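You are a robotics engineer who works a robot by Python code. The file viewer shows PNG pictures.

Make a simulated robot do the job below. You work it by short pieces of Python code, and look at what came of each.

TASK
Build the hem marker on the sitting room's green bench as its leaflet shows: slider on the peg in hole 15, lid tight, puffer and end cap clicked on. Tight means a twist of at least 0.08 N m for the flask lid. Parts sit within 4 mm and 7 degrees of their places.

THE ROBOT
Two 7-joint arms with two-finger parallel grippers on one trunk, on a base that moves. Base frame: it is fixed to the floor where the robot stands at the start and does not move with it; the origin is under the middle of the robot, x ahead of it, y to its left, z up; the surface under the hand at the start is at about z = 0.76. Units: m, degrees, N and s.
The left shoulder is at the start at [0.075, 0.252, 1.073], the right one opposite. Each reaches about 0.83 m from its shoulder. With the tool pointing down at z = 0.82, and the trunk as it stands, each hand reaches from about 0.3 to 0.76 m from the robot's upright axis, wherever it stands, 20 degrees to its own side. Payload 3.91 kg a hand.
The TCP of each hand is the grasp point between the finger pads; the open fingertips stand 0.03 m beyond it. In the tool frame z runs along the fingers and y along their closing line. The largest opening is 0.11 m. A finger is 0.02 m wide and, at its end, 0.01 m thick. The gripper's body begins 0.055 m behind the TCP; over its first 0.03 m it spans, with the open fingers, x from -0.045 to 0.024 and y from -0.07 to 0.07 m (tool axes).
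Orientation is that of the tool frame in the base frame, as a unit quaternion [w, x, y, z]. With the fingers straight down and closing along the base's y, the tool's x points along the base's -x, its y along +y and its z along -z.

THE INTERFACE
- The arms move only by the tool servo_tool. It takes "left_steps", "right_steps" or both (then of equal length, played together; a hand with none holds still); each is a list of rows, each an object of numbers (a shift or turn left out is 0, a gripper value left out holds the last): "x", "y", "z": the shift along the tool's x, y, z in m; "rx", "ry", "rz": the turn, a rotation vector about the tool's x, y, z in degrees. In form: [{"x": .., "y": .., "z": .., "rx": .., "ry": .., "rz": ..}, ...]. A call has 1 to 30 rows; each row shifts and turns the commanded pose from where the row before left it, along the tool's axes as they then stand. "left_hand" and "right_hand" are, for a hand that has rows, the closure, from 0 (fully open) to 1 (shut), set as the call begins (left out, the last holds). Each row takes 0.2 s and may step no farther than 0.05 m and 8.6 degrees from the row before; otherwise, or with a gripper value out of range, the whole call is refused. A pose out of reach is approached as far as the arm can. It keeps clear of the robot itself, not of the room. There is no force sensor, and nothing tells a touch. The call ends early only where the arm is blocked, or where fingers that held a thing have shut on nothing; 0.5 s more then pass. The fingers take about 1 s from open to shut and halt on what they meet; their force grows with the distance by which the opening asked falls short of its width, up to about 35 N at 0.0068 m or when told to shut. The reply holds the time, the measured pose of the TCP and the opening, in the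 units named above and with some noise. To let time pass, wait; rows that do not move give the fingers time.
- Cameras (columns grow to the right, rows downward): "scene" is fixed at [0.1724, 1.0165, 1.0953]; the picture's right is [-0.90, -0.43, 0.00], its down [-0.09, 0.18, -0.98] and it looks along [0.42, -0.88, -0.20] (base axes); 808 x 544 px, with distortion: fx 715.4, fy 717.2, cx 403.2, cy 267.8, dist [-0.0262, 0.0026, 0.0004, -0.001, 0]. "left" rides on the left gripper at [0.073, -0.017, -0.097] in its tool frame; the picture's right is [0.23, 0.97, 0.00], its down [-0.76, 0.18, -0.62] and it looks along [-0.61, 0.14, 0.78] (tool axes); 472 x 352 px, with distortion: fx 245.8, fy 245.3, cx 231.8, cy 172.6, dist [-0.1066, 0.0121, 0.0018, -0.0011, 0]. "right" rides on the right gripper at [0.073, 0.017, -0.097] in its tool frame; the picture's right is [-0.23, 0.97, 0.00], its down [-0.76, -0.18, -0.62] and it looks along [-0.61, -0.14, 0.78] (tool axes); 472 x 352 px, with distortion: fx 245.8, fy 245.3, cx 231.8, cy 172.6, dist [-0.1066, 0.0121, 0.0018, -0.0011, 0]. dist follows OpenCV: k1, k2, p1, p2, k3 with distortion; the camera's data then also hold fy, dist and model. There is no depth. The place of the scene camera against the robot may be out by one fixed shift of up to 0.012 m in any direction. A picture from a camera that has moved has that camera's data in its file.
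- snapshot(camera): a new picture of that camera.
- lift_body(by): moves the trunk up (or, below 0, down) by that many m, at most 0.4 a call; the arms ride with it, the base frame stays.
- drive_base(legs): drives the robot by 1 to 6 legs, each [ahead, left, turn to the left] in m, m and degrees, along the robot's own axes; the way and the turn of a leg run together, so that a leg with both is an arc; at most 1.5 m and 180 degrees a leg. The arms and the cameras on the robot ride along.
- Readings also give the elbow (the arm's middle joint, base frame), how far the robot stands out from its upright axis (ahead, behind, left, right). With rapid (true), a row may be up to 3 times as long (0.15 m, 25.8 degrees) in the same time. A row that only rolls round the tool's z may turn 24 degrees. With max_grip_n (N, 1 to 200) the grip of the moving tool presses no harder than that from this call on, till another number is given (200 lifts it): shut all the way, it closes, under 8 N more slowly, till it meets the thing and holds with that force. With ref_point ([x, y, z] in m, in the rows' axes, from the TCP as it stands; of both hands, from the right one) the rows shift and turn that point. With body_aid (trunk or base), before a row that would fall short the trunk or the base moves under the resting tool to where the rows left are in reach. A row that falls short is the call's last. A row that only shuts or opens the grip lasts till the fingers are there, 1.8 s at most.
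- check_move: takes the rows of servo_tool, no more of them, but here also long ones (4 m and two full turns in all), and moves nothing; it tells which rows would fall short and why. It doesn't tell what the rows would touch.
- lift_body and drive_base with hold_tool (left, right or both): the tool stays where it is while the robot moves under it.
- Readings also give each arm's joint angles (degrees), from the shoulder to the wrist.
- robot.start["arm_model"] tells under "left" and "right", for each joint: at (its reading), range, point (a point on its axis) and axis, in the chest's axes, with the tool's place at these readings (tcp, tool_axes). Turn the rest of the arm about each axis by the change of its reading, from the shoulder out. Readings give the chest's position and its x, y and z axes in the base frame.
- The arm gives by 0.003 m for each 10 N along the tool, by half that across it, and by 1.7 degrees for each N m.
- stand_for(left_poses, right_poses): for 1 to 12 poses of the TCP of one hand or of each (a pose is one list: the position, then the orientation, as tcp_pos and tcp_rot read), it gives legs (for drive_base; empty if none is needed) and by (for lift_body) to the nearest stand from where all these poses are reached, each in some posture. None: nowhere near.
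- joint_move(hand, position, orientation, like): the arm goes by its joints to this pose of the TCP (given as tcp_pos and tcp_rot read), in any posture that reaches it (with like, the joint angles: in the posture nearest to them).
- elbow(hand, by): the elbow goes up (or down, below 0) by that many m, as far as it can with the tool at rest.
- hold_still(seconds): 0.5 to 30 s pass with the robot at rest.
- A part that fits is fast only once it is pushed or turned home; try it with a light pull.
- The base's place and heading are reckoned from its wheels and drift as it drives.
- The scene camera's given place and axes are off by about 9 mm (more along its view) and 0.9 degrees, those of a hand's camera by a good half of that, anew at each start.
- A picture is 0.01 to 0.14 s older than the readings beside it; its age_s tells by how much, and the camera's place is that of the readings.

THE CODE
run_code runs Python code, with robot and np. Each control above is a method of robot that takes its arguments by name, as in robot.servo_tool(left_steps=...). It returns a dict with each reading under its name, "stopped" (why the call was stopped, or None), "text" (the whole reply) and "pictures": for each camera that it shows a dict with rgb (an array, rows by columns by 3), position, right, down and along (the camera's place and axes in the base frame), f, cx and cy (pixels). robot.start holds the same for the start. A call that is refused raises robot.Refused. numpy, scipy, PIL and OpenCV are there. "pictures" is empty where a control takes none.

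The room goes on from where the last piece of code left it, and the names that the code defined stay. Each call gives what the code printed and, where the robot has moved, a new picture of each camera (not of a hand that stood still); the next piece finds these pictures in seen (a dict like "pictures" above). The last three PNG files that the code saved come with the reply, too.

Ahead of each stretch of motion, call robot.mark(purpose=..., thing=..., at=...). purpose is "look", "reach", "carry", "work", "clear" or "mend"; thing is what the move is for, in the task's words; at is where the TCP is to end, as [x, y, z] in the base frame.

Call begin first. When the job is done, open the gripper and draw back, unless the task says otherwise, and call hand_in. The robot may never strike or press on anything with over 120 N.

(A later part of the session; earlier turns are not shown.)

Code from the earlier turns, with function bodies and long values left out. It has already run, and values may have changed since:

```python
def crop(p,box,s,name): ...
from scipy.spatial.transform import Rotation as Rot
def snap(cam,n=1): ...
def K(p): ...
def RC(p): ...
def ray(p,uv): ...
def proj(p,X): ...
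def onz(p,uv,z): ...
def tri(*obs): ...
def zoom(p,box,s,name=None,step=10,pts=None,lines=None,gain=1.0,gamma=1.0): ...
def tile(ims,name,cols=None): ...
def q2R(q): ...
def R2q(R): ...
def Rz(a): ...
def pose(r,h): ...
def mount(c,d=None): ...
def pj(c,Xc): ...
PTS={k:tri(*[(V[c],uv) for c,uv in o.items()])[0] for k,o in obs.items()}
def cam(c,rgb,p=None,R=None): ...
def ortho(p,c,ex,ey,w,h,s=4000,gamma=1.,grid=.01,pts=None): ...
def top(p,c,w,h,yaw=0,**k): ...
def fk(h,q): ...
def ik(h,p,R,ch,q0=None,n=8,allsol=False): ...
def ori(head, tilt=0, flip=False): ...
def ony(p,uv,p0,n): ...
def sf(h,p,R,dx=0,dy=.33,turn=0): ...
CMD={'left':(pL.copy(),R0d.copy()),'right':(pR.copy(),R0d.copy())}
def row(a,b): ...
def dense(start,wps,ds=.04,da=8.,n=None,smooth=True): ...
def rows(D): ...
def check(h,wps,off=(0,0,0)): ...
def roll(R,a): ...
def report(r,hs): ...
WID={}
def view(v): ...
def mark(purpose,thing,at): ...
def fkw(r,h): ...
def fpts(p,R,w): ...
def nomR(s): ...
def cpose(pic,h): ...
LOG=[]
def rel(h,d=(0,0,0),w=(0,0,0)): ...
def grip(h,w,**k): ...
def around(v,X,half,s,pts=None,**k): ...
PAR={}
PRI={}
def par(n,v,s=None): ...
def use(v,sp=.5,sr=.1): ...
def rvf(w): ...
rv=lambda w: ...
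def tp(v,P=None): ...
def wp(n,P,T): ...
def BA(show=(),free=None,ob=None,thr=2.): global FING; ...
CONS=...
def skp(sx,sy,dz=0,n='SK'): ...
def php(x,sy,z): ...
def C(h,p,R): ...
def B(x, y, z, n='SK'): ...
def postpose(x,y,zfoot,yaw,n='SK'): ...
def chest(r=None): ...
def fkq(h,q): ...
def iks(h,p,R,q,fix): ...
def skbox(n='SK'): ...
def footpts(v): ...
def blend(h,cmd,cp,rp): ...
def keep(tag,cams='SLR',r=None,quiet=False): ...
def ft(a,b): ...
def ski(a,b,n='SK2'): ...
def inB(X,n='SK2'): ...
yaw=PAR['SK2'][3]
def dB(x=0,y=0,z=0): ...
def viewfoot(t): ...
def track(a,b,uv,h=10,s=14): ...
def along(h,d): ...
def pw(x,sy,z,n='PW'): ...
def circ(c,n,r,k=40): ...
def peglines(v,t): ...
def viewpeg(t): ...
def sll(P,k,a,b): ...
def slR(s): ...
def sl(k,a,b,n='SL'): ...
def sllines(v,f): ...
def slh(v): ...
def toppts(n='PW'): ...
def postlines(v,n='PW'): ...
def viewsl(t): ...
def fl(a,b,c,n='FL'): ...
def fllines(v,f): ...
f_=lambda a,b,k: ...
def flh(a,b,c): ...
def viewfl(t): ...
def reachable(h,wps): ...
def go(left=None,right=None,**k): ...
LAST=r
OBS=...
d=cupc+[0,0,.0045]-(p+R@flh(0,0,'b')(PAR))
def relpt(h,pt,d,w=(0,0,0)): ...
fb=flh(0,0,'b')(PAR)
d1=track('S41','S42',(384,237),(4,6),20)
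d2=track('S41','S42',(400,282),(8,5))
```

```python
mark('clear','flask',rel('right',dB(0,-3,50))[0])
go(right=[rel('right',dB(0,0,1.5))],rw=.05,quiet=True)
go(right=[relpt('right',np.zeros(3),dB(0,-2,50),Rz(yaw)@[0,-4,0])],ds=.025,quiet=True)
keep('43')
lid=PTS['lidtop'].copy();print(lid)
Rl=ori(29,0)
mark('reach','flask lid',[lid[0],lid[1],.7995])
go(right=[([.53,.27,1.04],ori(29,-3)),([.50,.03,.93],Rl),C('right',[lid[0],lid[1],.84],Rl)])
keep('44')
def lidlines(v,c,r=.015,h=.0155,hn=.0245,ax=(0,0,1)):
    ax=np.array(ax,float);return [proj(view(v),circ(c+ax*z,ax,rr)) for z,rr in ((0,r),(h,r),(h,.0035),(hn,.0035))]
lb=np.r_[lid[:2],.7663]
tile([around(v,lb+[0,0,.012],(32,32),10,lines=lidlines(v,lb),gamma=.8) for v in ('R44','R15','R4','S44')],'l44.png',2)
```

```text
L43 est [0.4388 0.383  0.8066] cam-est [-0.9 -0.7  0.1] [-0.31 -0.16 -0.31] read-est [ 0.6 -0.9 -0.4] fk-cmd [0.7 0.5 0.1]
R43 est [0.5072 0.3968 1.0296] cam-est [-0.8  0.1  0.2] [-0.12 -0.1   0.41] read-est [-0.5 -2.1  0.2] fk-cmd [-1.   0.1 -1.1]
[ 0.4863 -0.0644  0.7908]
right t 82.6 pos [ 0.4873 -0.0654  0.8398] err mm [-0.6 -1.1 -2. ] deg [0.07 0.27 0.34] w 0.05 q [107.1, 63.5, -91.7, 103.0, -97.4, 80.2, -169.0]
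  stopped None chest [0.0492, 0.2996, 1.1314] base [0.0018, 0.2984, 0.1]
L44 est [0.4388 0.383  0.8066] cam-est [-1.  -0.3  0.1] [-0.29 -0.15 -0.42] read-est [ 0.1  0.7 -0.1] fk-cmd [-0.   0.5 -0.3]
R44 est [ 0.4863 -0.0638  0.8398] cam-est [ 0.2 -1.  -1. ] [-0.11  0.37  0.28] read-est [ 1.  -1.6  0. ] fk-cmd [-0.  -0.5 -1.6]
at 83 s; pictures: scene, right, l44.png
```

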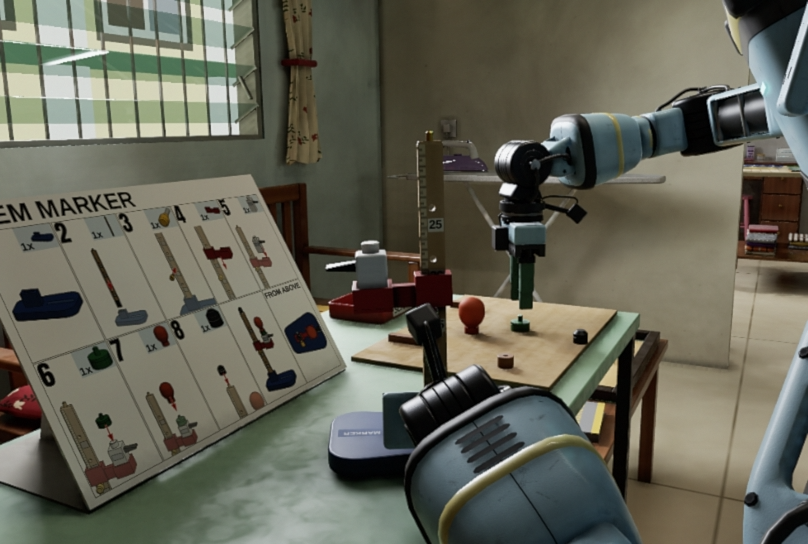

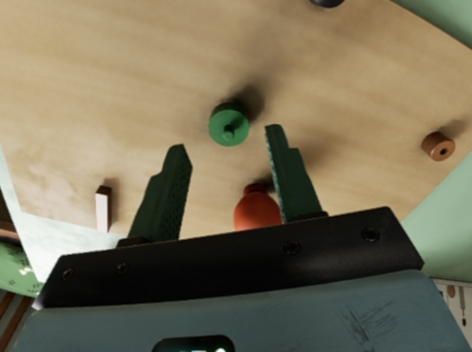

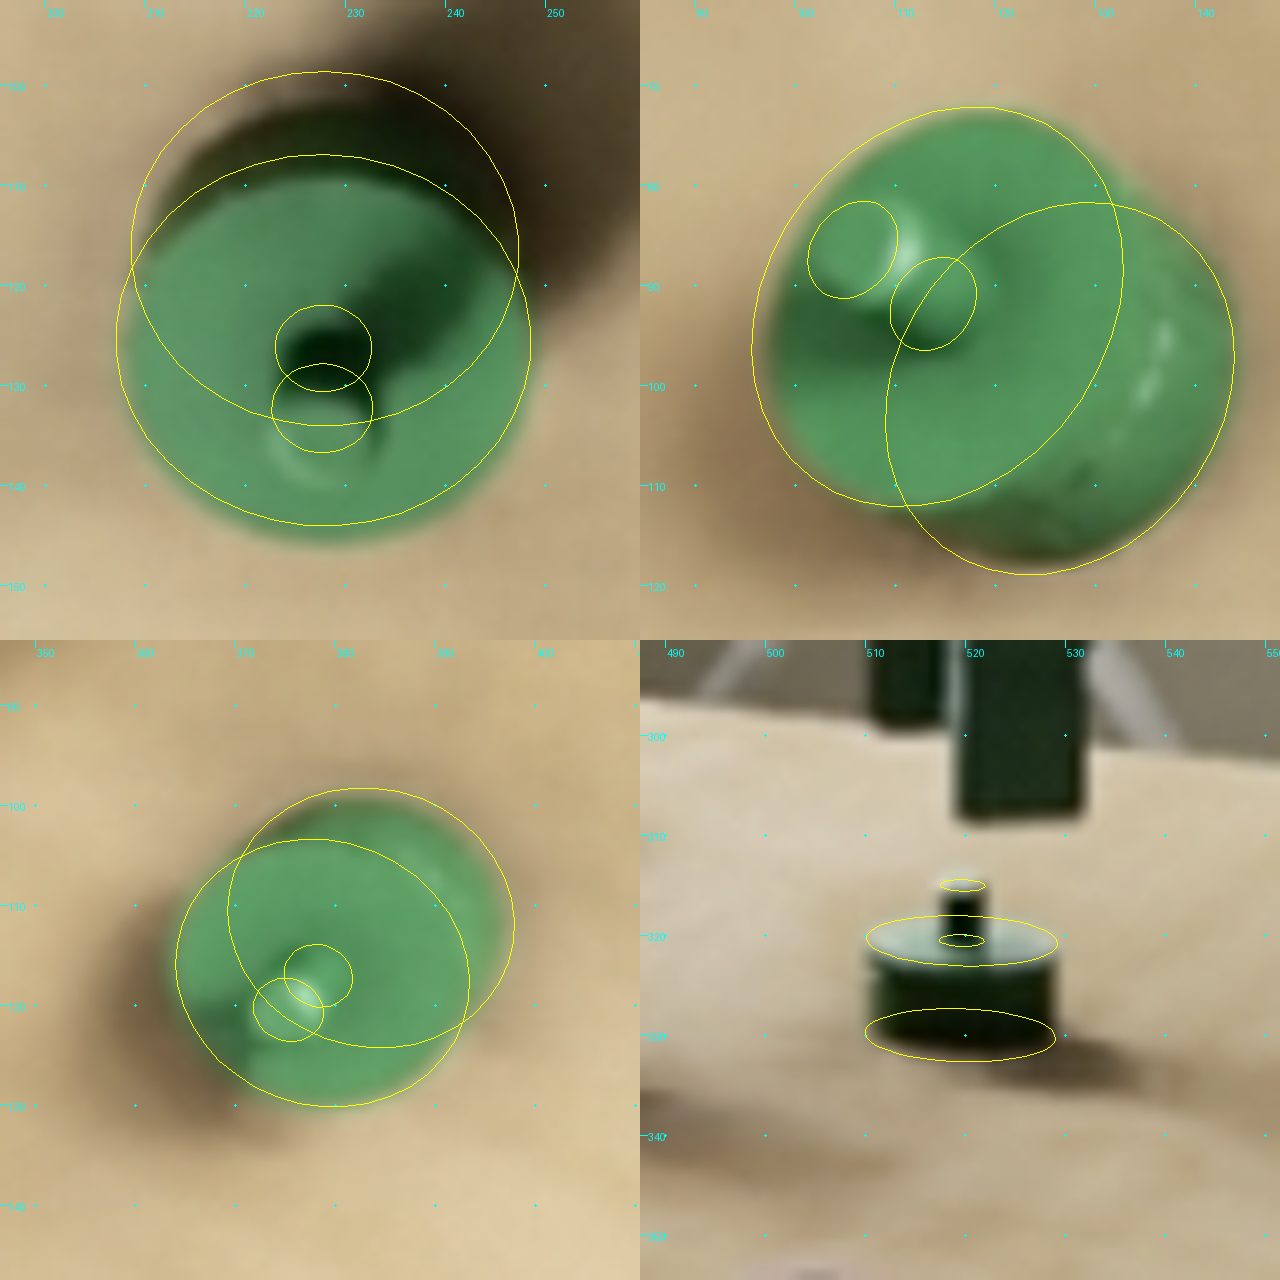

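```python
for v in ('R44','R15','R14'): use(v,.8)
par('lidc',[486.3,-64.4,781.5]);PTS['lidc']=PAR['lidc']*1e-3
OBS+=[('R44','lidc',(228.4,127.6),.4),('R15','lidc',(115.2,92.6),.5),('R4','lidc',(376.8,116.8),.5),('S','lidc',(519.8,320.7),.4),('R14','lidc',(145.3,107.3),.5),('R44','lidtop',(227.8,135.8),.6),('R15','lidtop',(107.3,86.8),.7),
('S',('R44',('F',-1,-.025)),(510.2,299.8),.6),('S',('R15',('F',1,.015)),(496,305.2),.8)]
CONS.append(lambda P:(P['lidc'][:2]-P['lidtop'][:2])/.1)
BA(['lidc','lidtop','dR44','dR15','bc1','cright'])
p,R=tp('R44');lc=PTS['lidc'];wz=np.degrees(Rot.from_matrix(Rl@R.T).as_rotvec());print(wz)
go(right=[rel('right',lc+[0,0,.0185]-p,wz*[1,1,0])],ds=.014)
keep('45','SR')
p,R=tp('R45');print(p-lc)
lb=lc-[0,0,.0145]
tile([around('R45',lc,(36,36),10,lines=lidlines('R45',p+R@[0,0,.033],h=.0145,ax=-R[:,2]),gamma=.8),around('S45',lc,(24,24),15,fpts(p,R,.05),lines=lidlines('S45',lb,h=.0145),gamma=.7)],'l45.png')
```

```text
res 84 L0  (261.8, 70.2) [1.2 0.1]
  res 116 L8  (207.6, 106.6) [0.3 1.4]
  res 118 L8  (253.8, 116.2) [0.2 1.4]
  res 195 R25  (391.5, 160.5) [1.3 2.2]
  res 222 R4 lidc (376.8, 116.8) [1.  0.1]
  res 225 R44 lidtop (227.8, 135.8) [ 0.3 -1.5]
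cost 96.0 n 229
lidc [486.78 -64.5  781.5 ] [0.7  0.74 0.78]
lidtop [486.82 -64.53 791.11] [0.7  0.74 0.79]
dR44 [-0.27 -0.54 -0.65 -0.01  0.    0.01] [0.57 0.53 0.67 0.1  0.1  0.1 ]
dR15 [-0.14  0.43  0.29  0.01  0.   -0.  ] [0.53 0.62 0.62 0.1  0.1  0.1 ]
bc1 [668.31 156.47 766.17] [1.18 1.32 0.78]
cright [ 7.08  5.37 -4.92  0.29  0.08  0.26] [0.36 0.32 0.45 0.1  0.1  0.08]
[ 0.0318 -0.2518 -0.2609]
right t 83.6 pos [ 0.4874 -0.0643  0.8003] err mm [-0.8 -1.3 -2.5] deg [0.12 0.18 0.31] w 0.05 q [102.9, 62.0, -92.9, 100.9, -100.4, 75.3, -168.9]
  stopped None chest [0.0493, 0.2995, 1.1314] base [0.0019, 0.2983, 0.1]
R45 est [ 0.4866 -0.0625  0.8008] cam-est [ 0.1 -0.1 -1.8] [0.05 0.24 0.38] read-est [ 0.8 -1.8 -0.5] fk-cmd [-0.   0.5 -2.5]
[0.0002 0.0008 0.0187]
at 84 s; pictures: scene, right, l45.png
```

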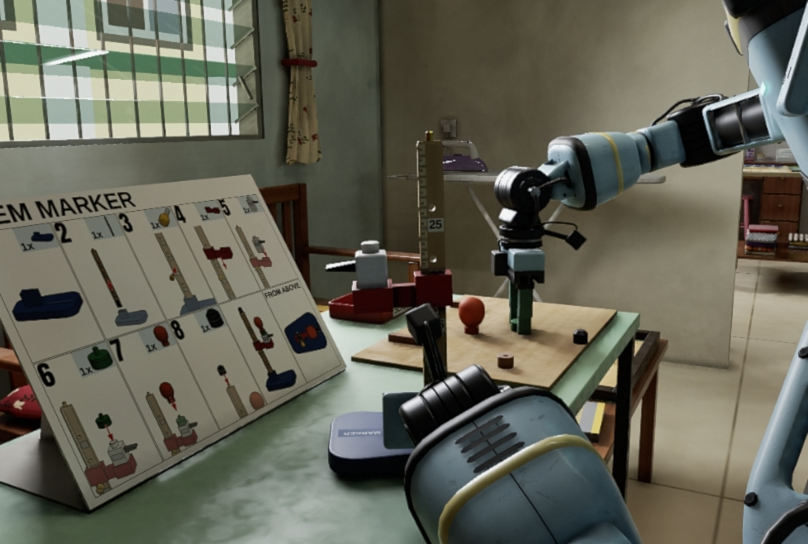

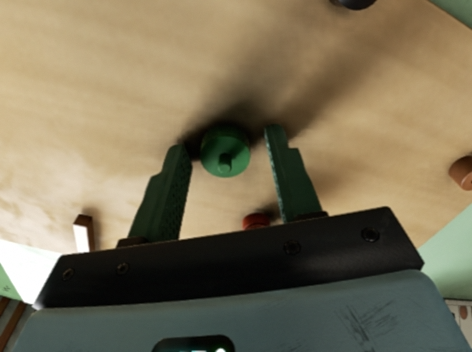

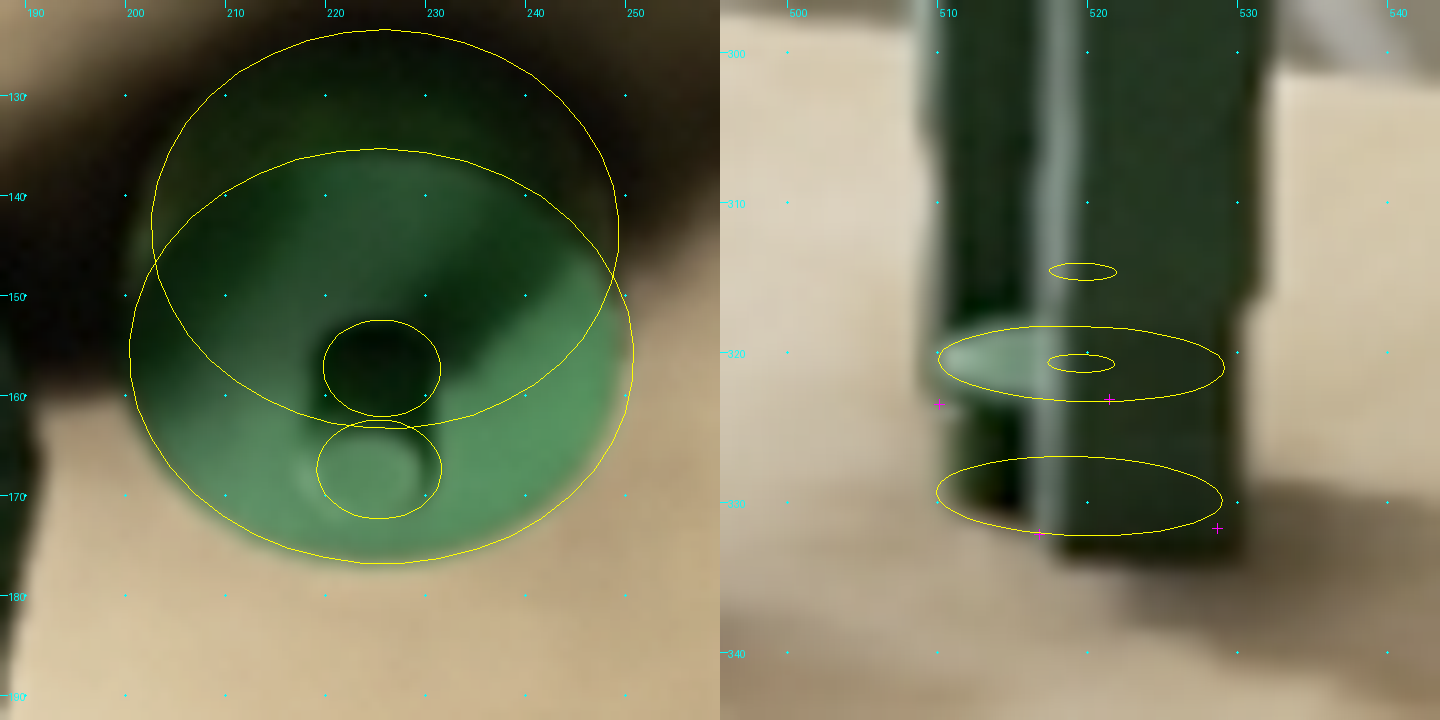

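```python
grip('right',0,max_grip_n=12)
keep('46','SR')
par('FW',list(B(62.5,0,.9665)*1e3)+[yaw,2,0],[3,1,3,1.5,2,1])
def fw(a,b,c,n='FW'): return lambda P:(P[n][:3]+slR(P[n])@[a*P['FD'][0],b*P['FD'][0],{'t':0,'b':-P['FD'][1],'n':P['FD'][2],'m':-29}[c]])*1e-3
g=lambda a,b,k:fw(a,b,k)(PAR)
tile([around('S46',g(0,0,'t')-[0,0,.012],(40,40),11,lines=fllines('S46',g),gamma=.7),around('R43',g(0,0,'t'),(40,40),11,lines=fllines('R43',g)[::2],gamma=.7)],'f46.png')
print(track('S43','S46',(371,256),(18,14)))
```

```text
right t 85.3 pos [ 0.4868 -0.0639  0.8008] err mm [-1.4 -0.9 -2. ] deg [0.15 0.07 0.31] w 0.0294 q [102.8, 62.2, -92.8, 101.1, -100.4, 75.2, -168.8]
  stopped None chest [0.0492, 0.2996, 1.1314] base [0.0019, 0.2983, 0.1]
R46 est [ 0.4866 -0.0625  0.8008] cam-est [-0.9 -0.1 -1.5] [0.12 0.1  0.4 ] read-est [ 0.2 -1.4  0. ] fk-cmd [-0.9  0.3 -2.4]
(array([0.0201, 0.1025]), 0.9413224458694458)
at 85 s; pictures: scene, right, f46.png
```

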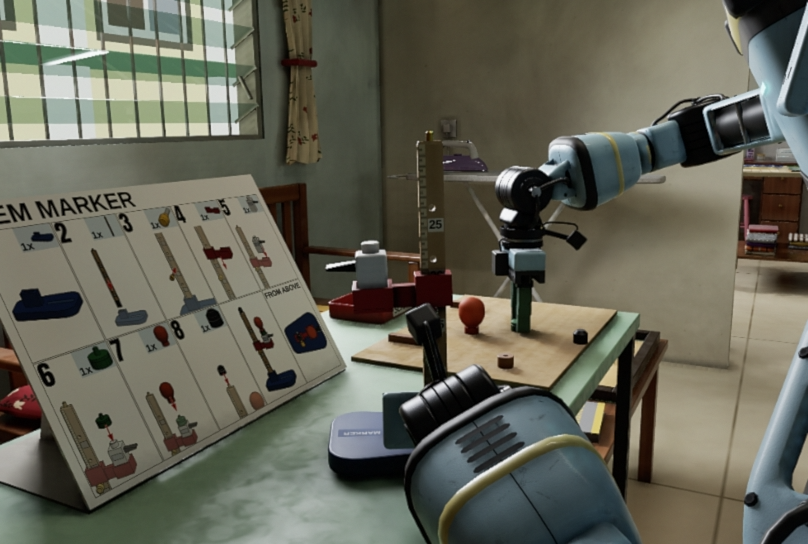

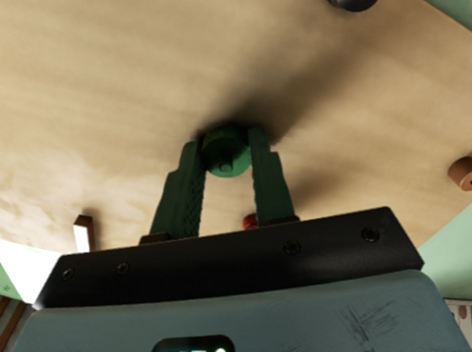

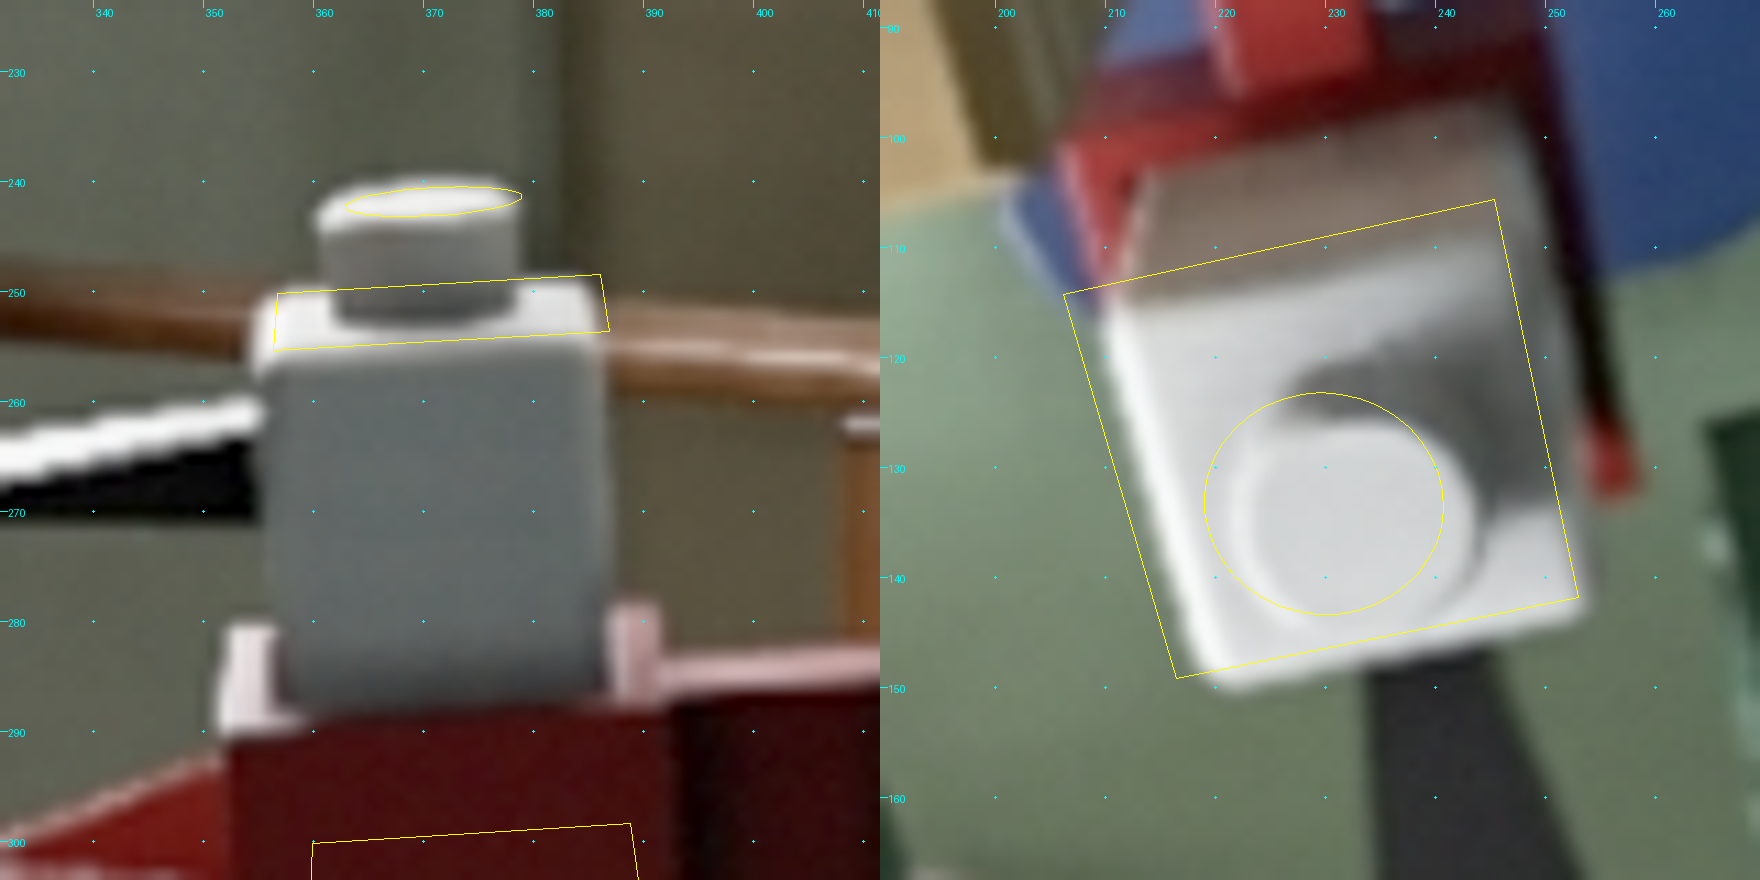

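```python
use('R43',.8);PRI['FW'][0][4]=1.7;PRI['FW'][1][4]=.4;PRI['FW'][1][5]=.4
OBS+=[('S',fw(0,0,'n'),(369.4,241.6),.4),('R43',fw(0,0,'n'),(232.5,135.6),.5)]
BA(['FW','dR43'],thr=3)
neck=fw(0,0,'n')(PAR);RF=slR(PAR['FW']);print(neck,inB(neck))
def lidR(a): return RF@ori(a,0)
LB=np.array([0,0,.033])
mark('carry','lid onto the flask',neck+[0,0,.024])
a0=29;pl=neck+RF[:,2]*.004-lidR(a0)@LB
w=[rel('right',[0,0,.07]),([.53,.2,1.03],ori(42,0)),C('right',pl+dB(0,-50,18),lidR(a0-3)),C('right',pl+dB(0,0,6),lidR(a0)),C('right',pl,lidR(a0))]
print(reachable('right',w+[C('right',pl-[0,0,.015],lidR(a0)),C('right',pl-[0,0,.015],lidR(-45))]))
go(right=w[:3],quiet=True);go(right=w[3:],ds=.015)
keep('47')
def viewlid(t):
    p,R=tp('R'+t);c=p+R@LB;print('lid bottom - neck top',RF.T@(c-neck)*1e3)
    tile([around('S'+t,neck,(36,36),11,fpts(p,R,WID['R'+t]),lines=fllines('S'+t,g)[::2]+lidlines('S'+t,c,h=.0145,ax=-R[:,2]),gamma=.6),around('R'+t,neck,(45,45),9,lines=fllines('R'+t,g)[::2]+lidlines('R'+t,c,h=.0145,ax=-R[:,2])[1:],gamma=.7)],'l%s.png'%t)
viewlid('47')
```

```text
cost 97.2 n 231
FW [502.97 395.81 966.81  28.66   1.72  -0.02] [0.7  0.8  0.82 1.5  0.4  0.4 ]
dR43 [ 0.04 -0.61 -0.03 -0.01 -0.    0.  ] [0.59 0.73 0.77 0.1  0.1  0.1 ]
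[0.5032 0.396  0.9767] [ 63.9    0.51 162.56]
(True, 'every row is in reach')
right t 89.9 pos [0.504  0.3967 1.0158] err mm [-1.7 -0.2  0.3] deg [-0.13 -0.19 -0.25] w 0.0295 q [124.4, -7.2, -84.0, 65.0, -85.3, 98.8, -164.5]
  stopped None chest [0.0481, 0.299, 1.1323] base [0.0019, 0.2983, 0.1]
L47 est [0.4388 0.383  0.8066] cam-est [-0.6  0.5 -2. ] [-0.22 -0.03 -0.41] read-est [0.2 0.7 0. ] fk-cmd [ 0.   0.6 -0.7]
R47 est [0.5041 0.3974 1.0135] cam-est [-0.3 -0.2 -1.5] [-0.24 -0.03 -0.35] read-est [-0.1 -0.7  2.3] fk-cmd [-1.9  0.  -1.3]
lid bottom - neck top [-0.2816 -0.3069  4.2753]
at 90 s; pictures: scene, right, l47.png
```

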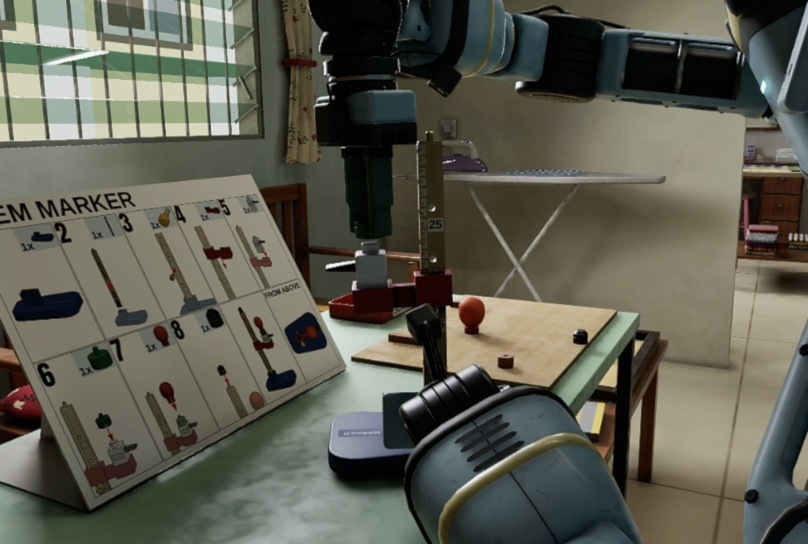

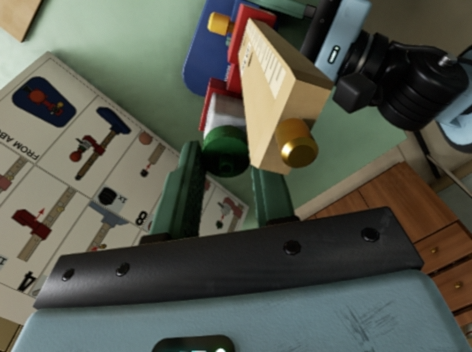

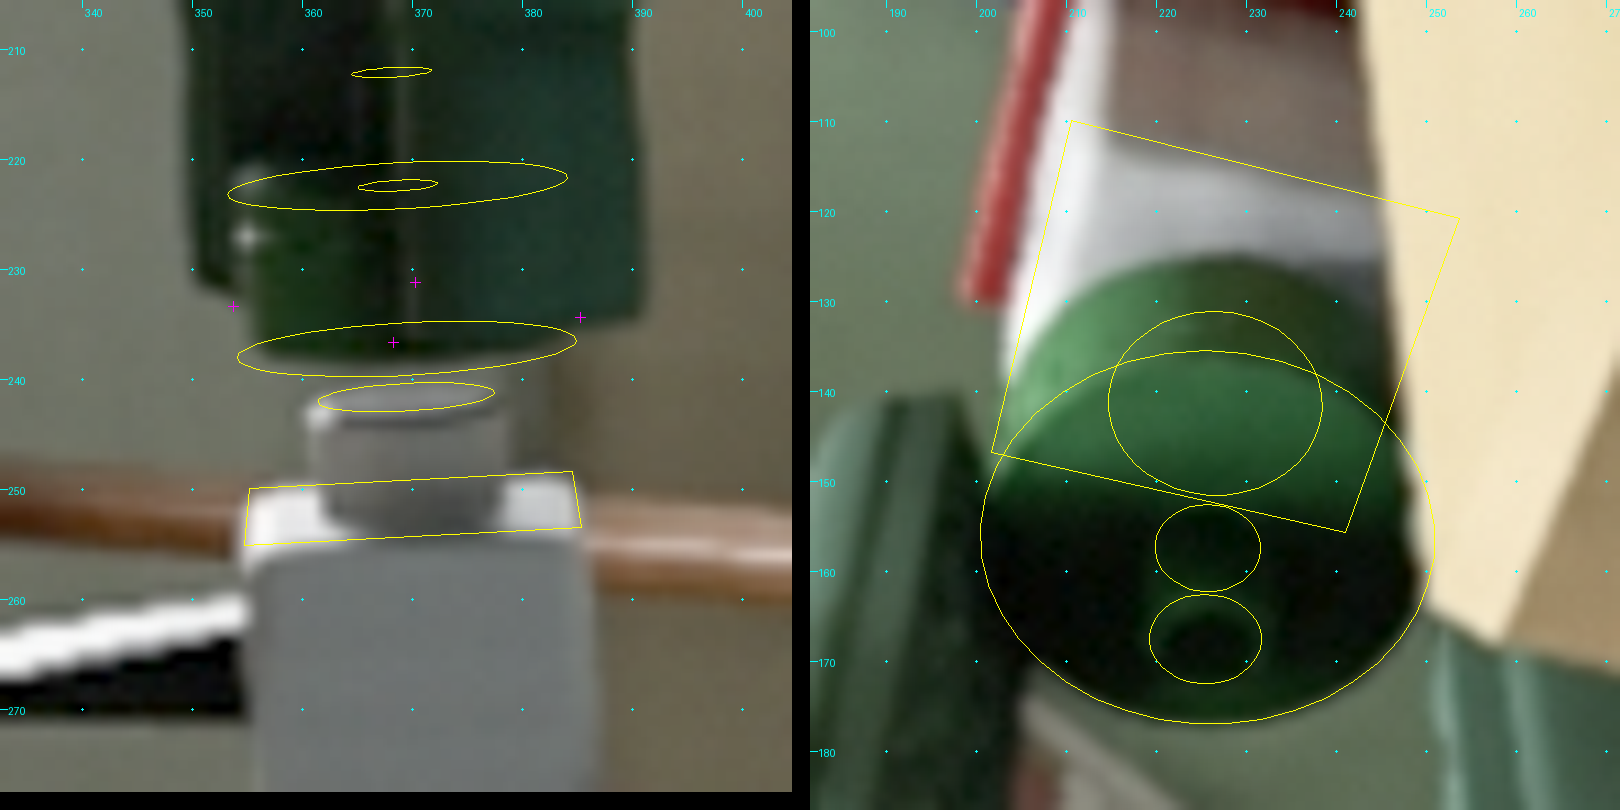

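```python
def dF(x=0,y=0,z=0): return RF@np.array([x,y,z])*1e-3
go(right=[rel('right',dF(.4,.4,-4)),rel('right',dF(.4,.4,-12.5))],ds=.003)
keep('48')
print('hand',track('S47','S48',(385,108),(30,22),18),'flask',track('S47','S48',(372,295),(25,16)),'post',track('S47','S48',(434,225),(9,8)))
viewlid('48')
```

```text
right t 91.2 pos [0.5051 0.3977 1.0045] err mm [-0.5  0.4  1.5] deg [-0.17 -0.34  0.27] w 0.0296 q [123.5, -7.1, -84.6, 65.4, -86.0, 97.9, -164.8]
  stopped None chest [0.048, 0.2991, 1.1324] base [0.0019, 0.2984, 0.1]
L48 est [0.4388 0.383  0.8066] cam-est [-0.6  0.5 -2. ] [-0.23 -0.04 -0.4 ] read-est [0.2 0.7 0. ] fk-cmd [-0.1  0.7 -0.5]
R48 est [0.504  0.3978 1.001 ] cam-est [-0.4  0.2  2.4] [-0.18 -0.16  0.21] read-est [ 1.1 -0.1  3.5] fk-cmd [-1.3  0.3  1.3]
hand (array([-0.2555, 11.5058]), 0.9708491563796997) flask (array([0.0639, 0.7324]), 0.9770675897598267) post (array([0.0073, 0.0228]), 0.9963769912719727)
lid bottom - neck top [ 0.6521  0.1646 -6.4283]
at 91 s; pictures: scene, right, l48.png
```

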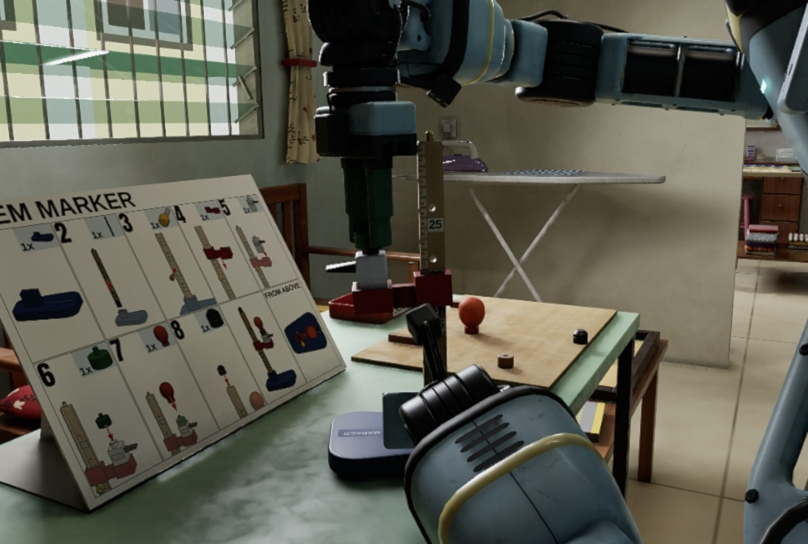

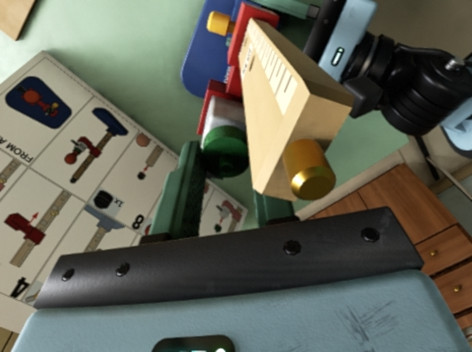

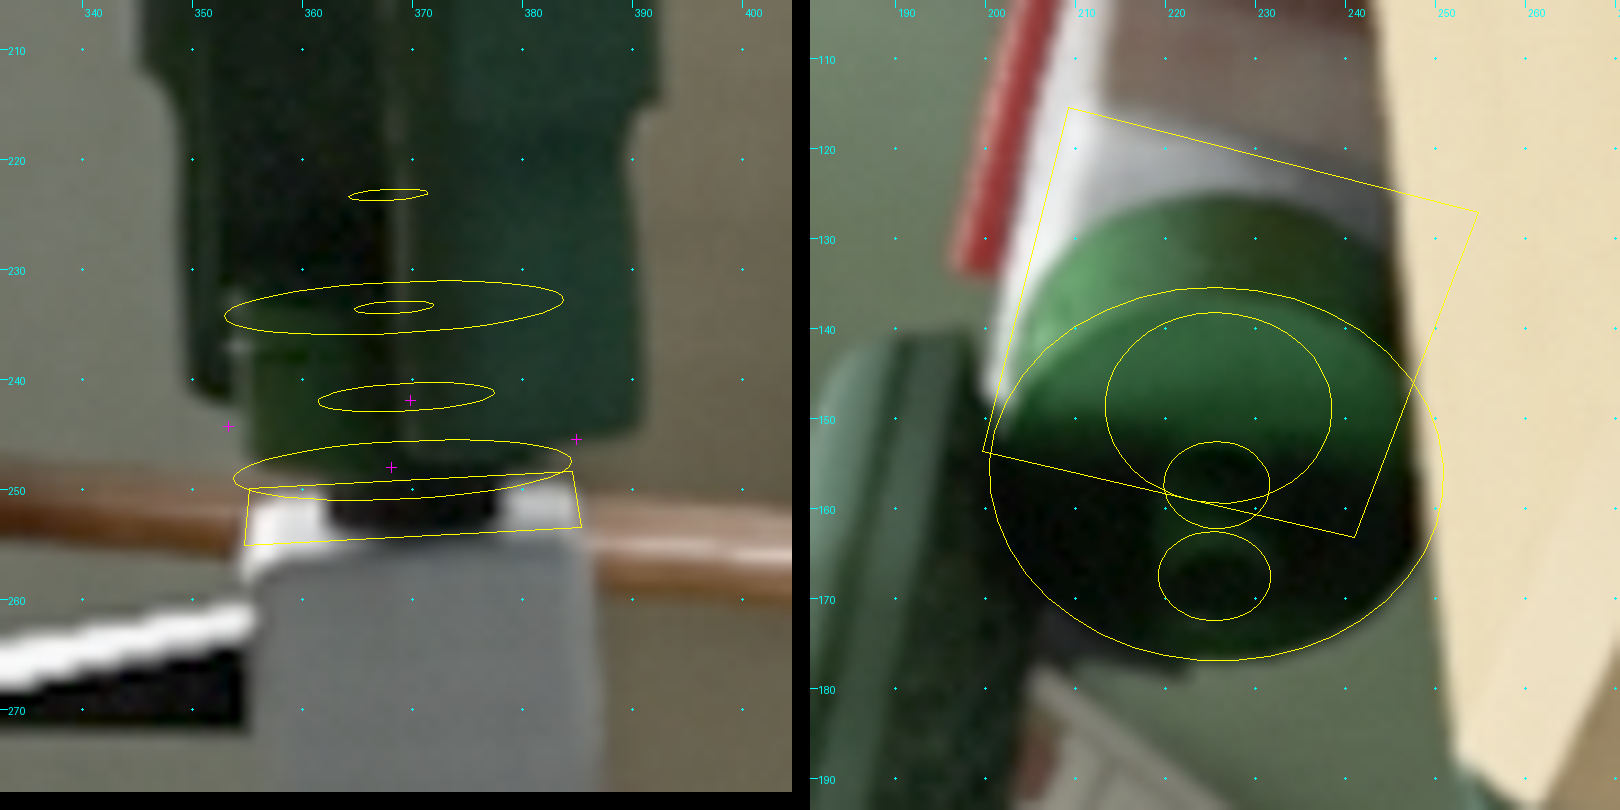

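```python
def turn(a,dz=0,step=15,**k):
    p,R=CMD['right'];return go(right=[(p+R[:,2]*dz*1e-3,R@Rz(a))],da=step if dz==0 else 8.4,**k)
mark('work','screw the flask lid tight',CMD['right'][0])
turn(74,step=12.5)
keep('49')
def state(a,b): print('cup',track('S'+a,'S'+b,(372,298),(25,13))[0],'post',track('S'+a,'S'+b,(434,225),(9,8))[0],'nozzle',track('S'+a,'S'+b,(332,267),(10,7))[0],'base',track('S'+a,'S'+b,(350,440),(25,30))[0],'postL',track('L'+a,'L'+b,(252,83),14)[0])
state('48','49');viewlid('49')
```

```text
right t 92.8 pos [0.5045 0.3962 1.0034] err mm [-1.1 -1.1  0.4] deg [ 0.11 -0.22  0.15] w 0.0296 q [125.1, -6.7, -86.7, 65.8, -83.6, 96.1, -90.8]
  stopped None chest [0.0486, 0.2985, 1.1318] base [0.0019, 0.2984, 0.1]
L49 est [0.4388 0.383  0.8066] cam-est [-0.6  0.5 -2. ] [-0.23 -0.04 -0.4 ] read-est [0.2 0.8 0. ] fk-cmd [ 0.3  0.2 -0.2]
R49 est [0.504  0.3978 1.001 ] cam-est [-0.5 -0.4  2.2] [ 0.18 -0.17  0.28] read-est [ 0.5 -1.6  2.4] fk-cmd [-1.  -0.5  1.6]
cup [-0.1075 -0.1484] post [-0.074 -0.018] nozzle [-0.5084 -0.0211] base [-0.0006  0.0109] postL [-0.0475 -0.0338]
lid bottom - neck top [ 0.1448 -0.2208 -6.8971]
at 93 s; pictures: scene, right, l49.png
```

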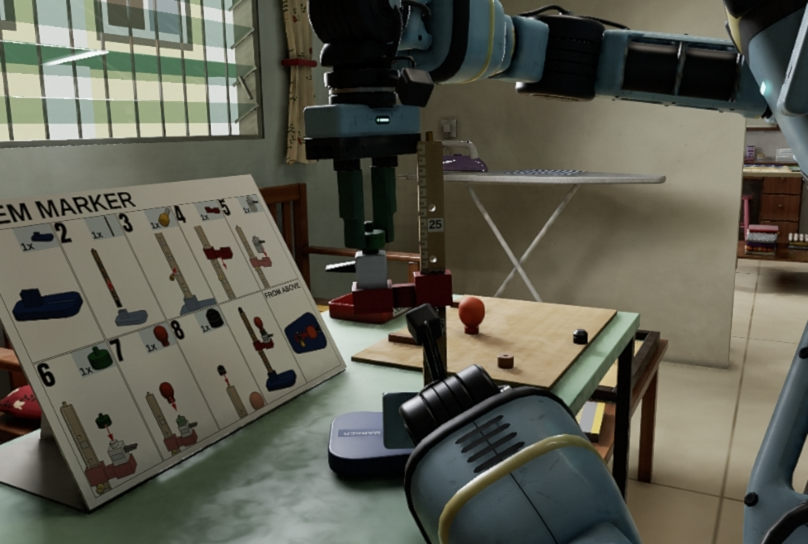

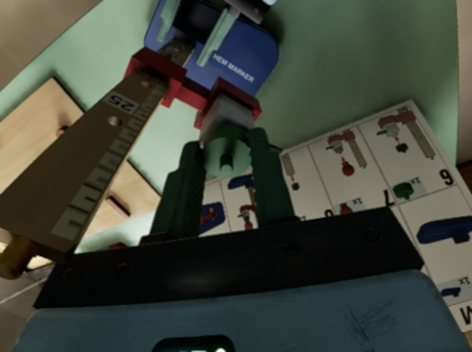

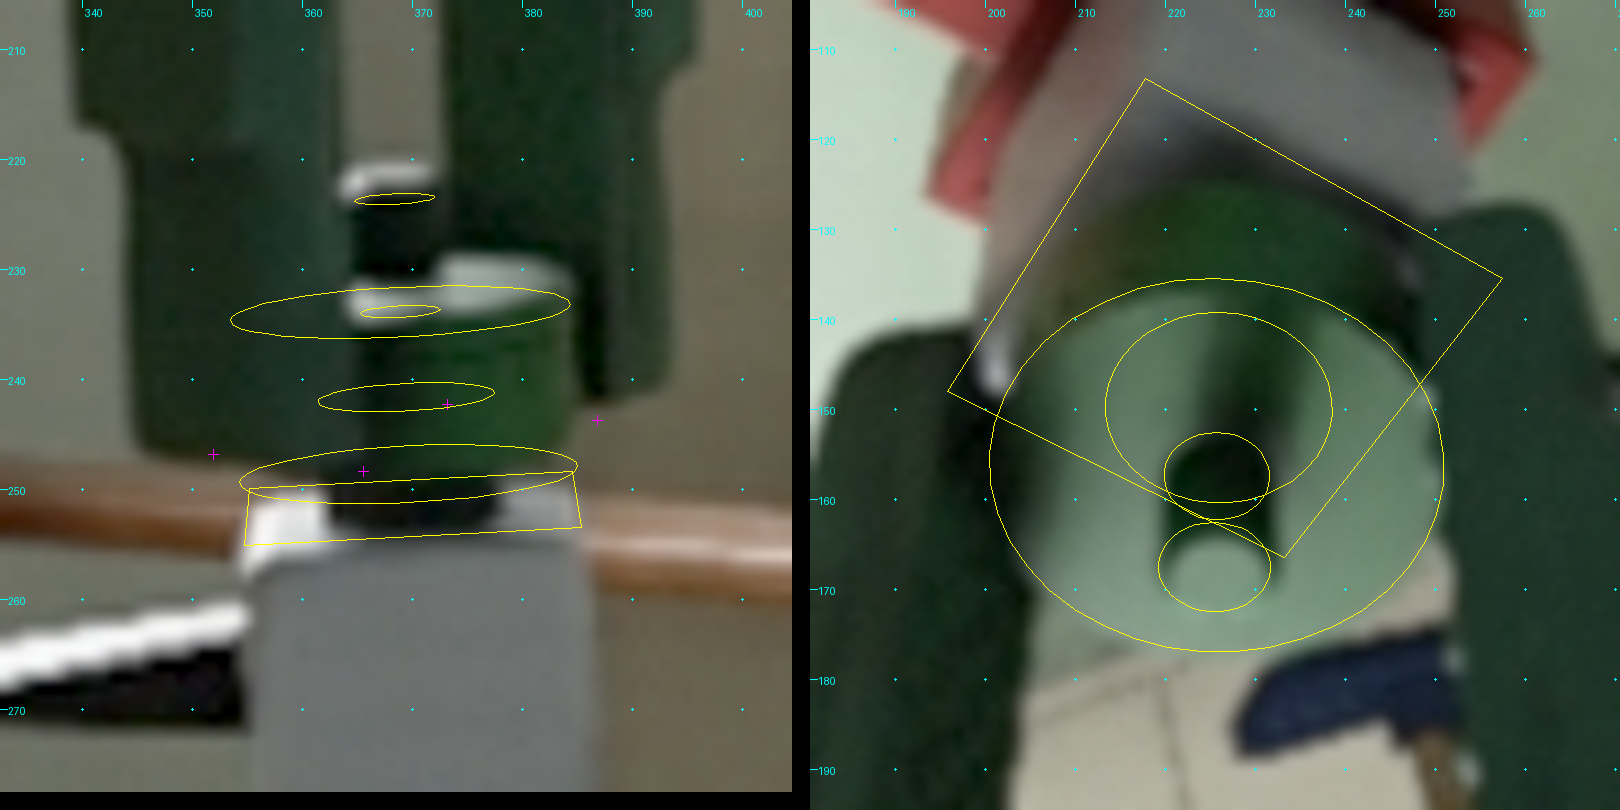

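```python
def stroke(tag,prev,up,dz=1.0,a=77):
    go(right=[rel('right',dF(0,0,up))],rw=.04,quiet=True,n=2)
    assert LAST['right_grip_width']>.034
    turn(-a,step=20,quiet=True);keep(tag+'o','SLR',quiet=True)
    grip('right',0,quiet=True);keep(tag+'c','SLR',quiet=True);w=LAST['right_grip_width'];assert .027<w<.031,w
    turn(a,dz);keep(tag,'SLR',quiet=True)
    print('nipple',track('S'+prev,'S'+tag,(368,224),(5,7)));state(prev,tag);state(tag+'o',tag)
stroke('50','49',2.0)
def viewstroke(t): tile([zoom(view('S'+k),(320,205,410,305),6,gamma=.6) for k in (t+'o',t+'c',t)]+[zoom(view('R'+k),(180,90,270,190),6,gamma=.6) for k in (t+'o',t+'c',t)],'k%s.png'%t,3)
viewstroke('50')
```

```text
right t 98.7 pos [0.5043 0.3976 1.004 ] err mm [-1.3  0.3 -0. ] deg [ 0.11 -0.22  0.27] w 0.029 q [125.7, -6.8, -87.6, 65.7, -82.7, 95.5, -90.7]
  stopped None chest [0.0486, 0.2985, 1.1318] base [0.0019, 0.2983, 0.1]
nipple (array([0.3854, 0.2296]), 0.9352931380271912)
cup [ 0.0716 -0.1312] post [0.3152 0.2133] nozzle [ 0.6101 -0.871 ] base [-0.0194  0.0174] postL [0.0302 0.9268]
cup [0.155  0.4125] post [0.3668 0.3335] nozzle [0.0993 0.0458] base [-0.0103  0.0147] postL [0.0213 1.1058]
at 99 s; pictures: scene, k50.png
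```

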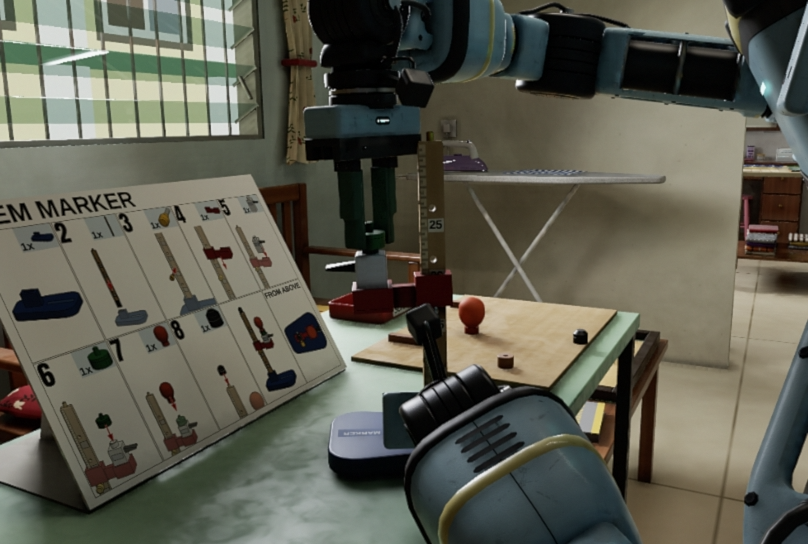

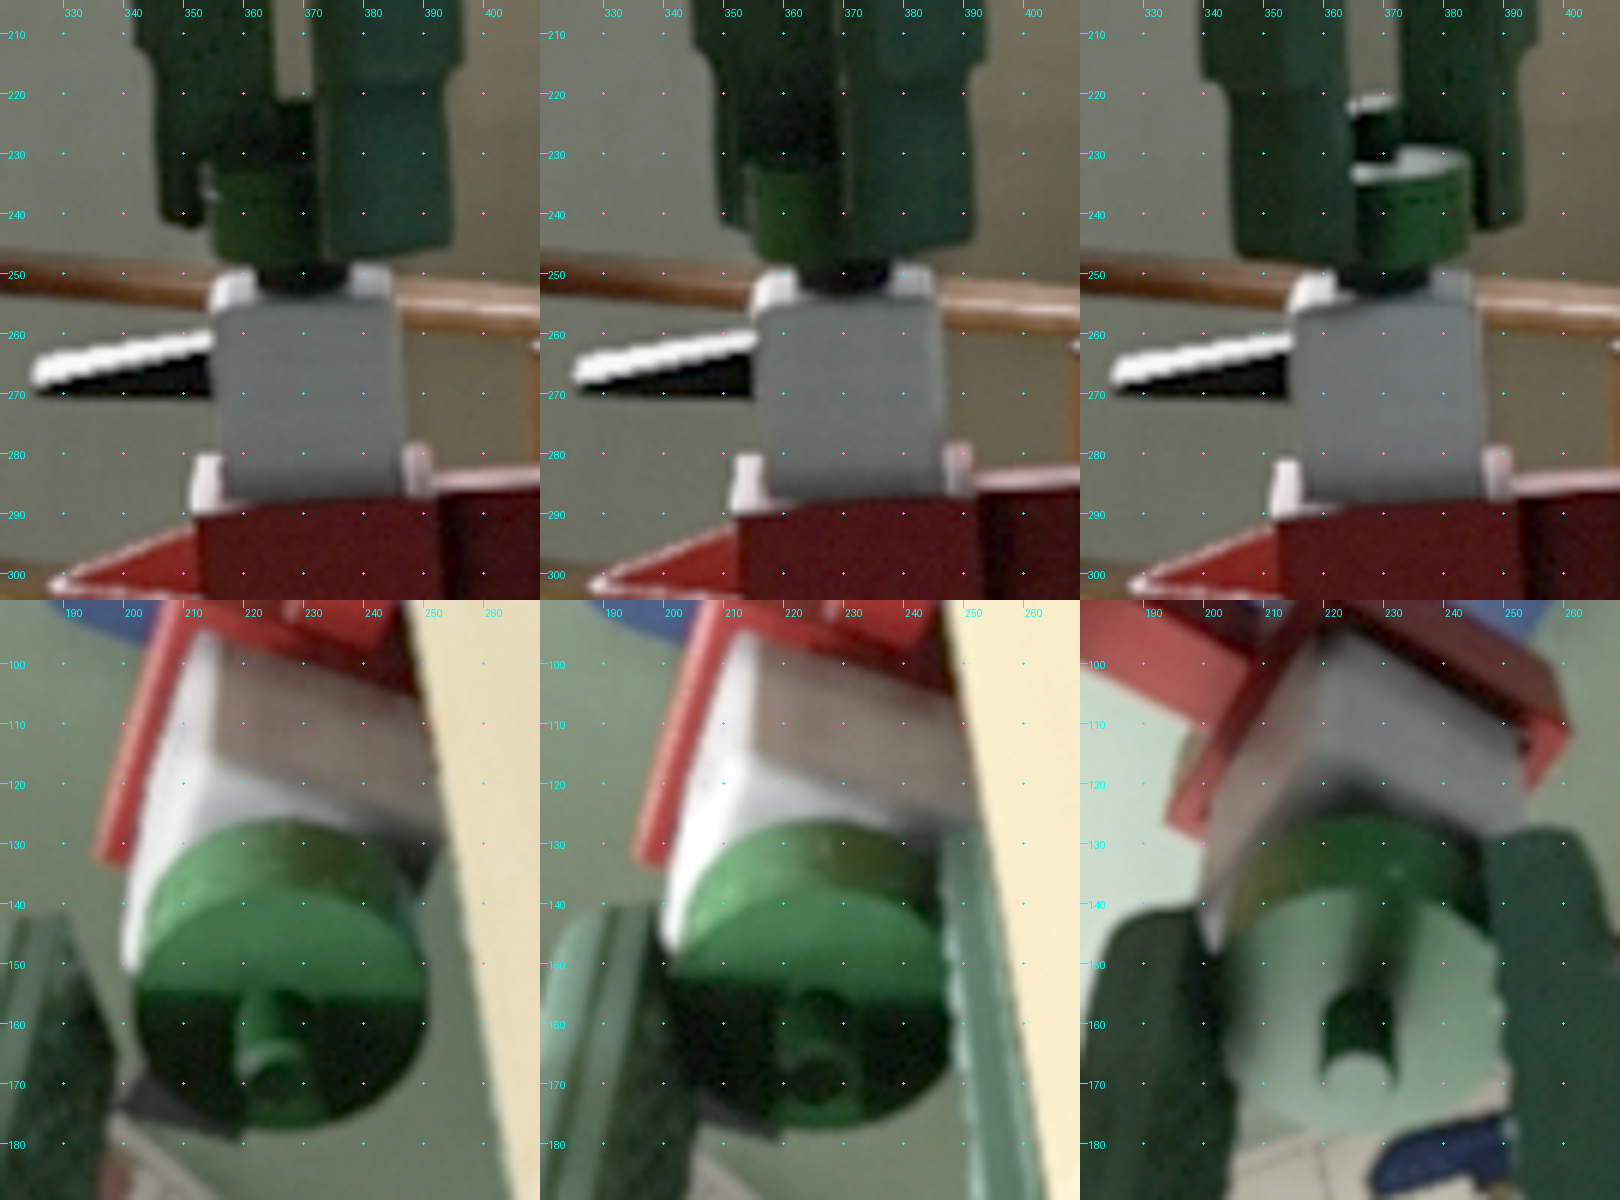

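```python
stroke('51','50',.4,.9)
viewstroke('51')
for l in LOG:
    if l[0][0]=='R' and l[0][1:3] in ('48','49','50','51'): print(l[0],np.degrees(Rot.from_matrix(l[2][1]@l[1][1].T).as_rotvec()).round(2),np.degrees(Rot.from_matrix(l[3][1]@l[1][1].T).as_rotvec()).round(2),((l[2][0]-l[1][0])*1e3).round(1),((l[3][0]-l[1][0])*1e3).round(1),l[4][6])
```

```text
right t 104.5 pos [0.504  0.3993 1.0034] err mm [-1.6  2.  -0.1] deg [-0.35 -0.15  0.16] w 0.0294 q [125.0, -7.2, -86.8, 65.2, -83.7, 96.5, -90.8]
  stopped None chest [0.0487, 0.2986, 1.1318] base [0.0018, 0.2983, 0.1]
nipple (array([-0.8232,  0.0551]), 0.9753831028938293)
cup [-0.3149 -0.6774] post [-0.383  -0.0396] nozzle [ 0.484  -0.7116] base [-0.0145  0.0165] postL [-0.2796 -0.2098]
cup [-0.1252 -0.2071] post [-0.1024  0.0689] nozzle [-1.2478 -0.2023] base [-0.0056  0.0135] postL [-0.1564  0.2047]
R48 [-0.18 -0.16  0.21] [-0.17 -0.34  0.27] [-2.   0.7  0.4] [-0.5  0.4  1.5] -164.8
R49 [ 0.18 -0.17  0.28] [ 0.11 -0.22  0.15] [-2.1  0.1  0.2] [-1.1 -1.1  0.4] -90.8
R50o [ 0.12 -0.18  0.24] [ 0.14 -0.04  0.29] [-2.3 -1.  -1.8] [-1.4 -1.  -1.5] -167.7
R50c [ 0.15 -0.26  0.3 ] [ 0.26 -0.24  0.29] [-2.4 -1.2 -1.7] [-1.6 -1.2 -1.3] -167.6
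R50 [ 0.14 -0.11  0.18] [ 0.11 -0.22  0.27] [-2.3  1.4 -1.2] [-1.3  0.3 -0. ] -90.7
R51o [ 0.26 -0.04  0.18] [ 0.3  -0.08  0.19] [-3.   1.8 -3.3] [-2.1  2.  -1.1] -167.6
R51c [-0.13 -0.26  0.39] [-0.1  -0.31  0.2 ] [-3.4  0.4 -3.2] [-2.2  1.7 -0.6] -167.6
R51 [-0.26 -0.11  0.13] [-0.35 -0.15  0.16] [-2.2  0.8 -1.2] [-1.6  2.  -0.1] -90.8
at 104 s; pictures: scene, k51.png
```

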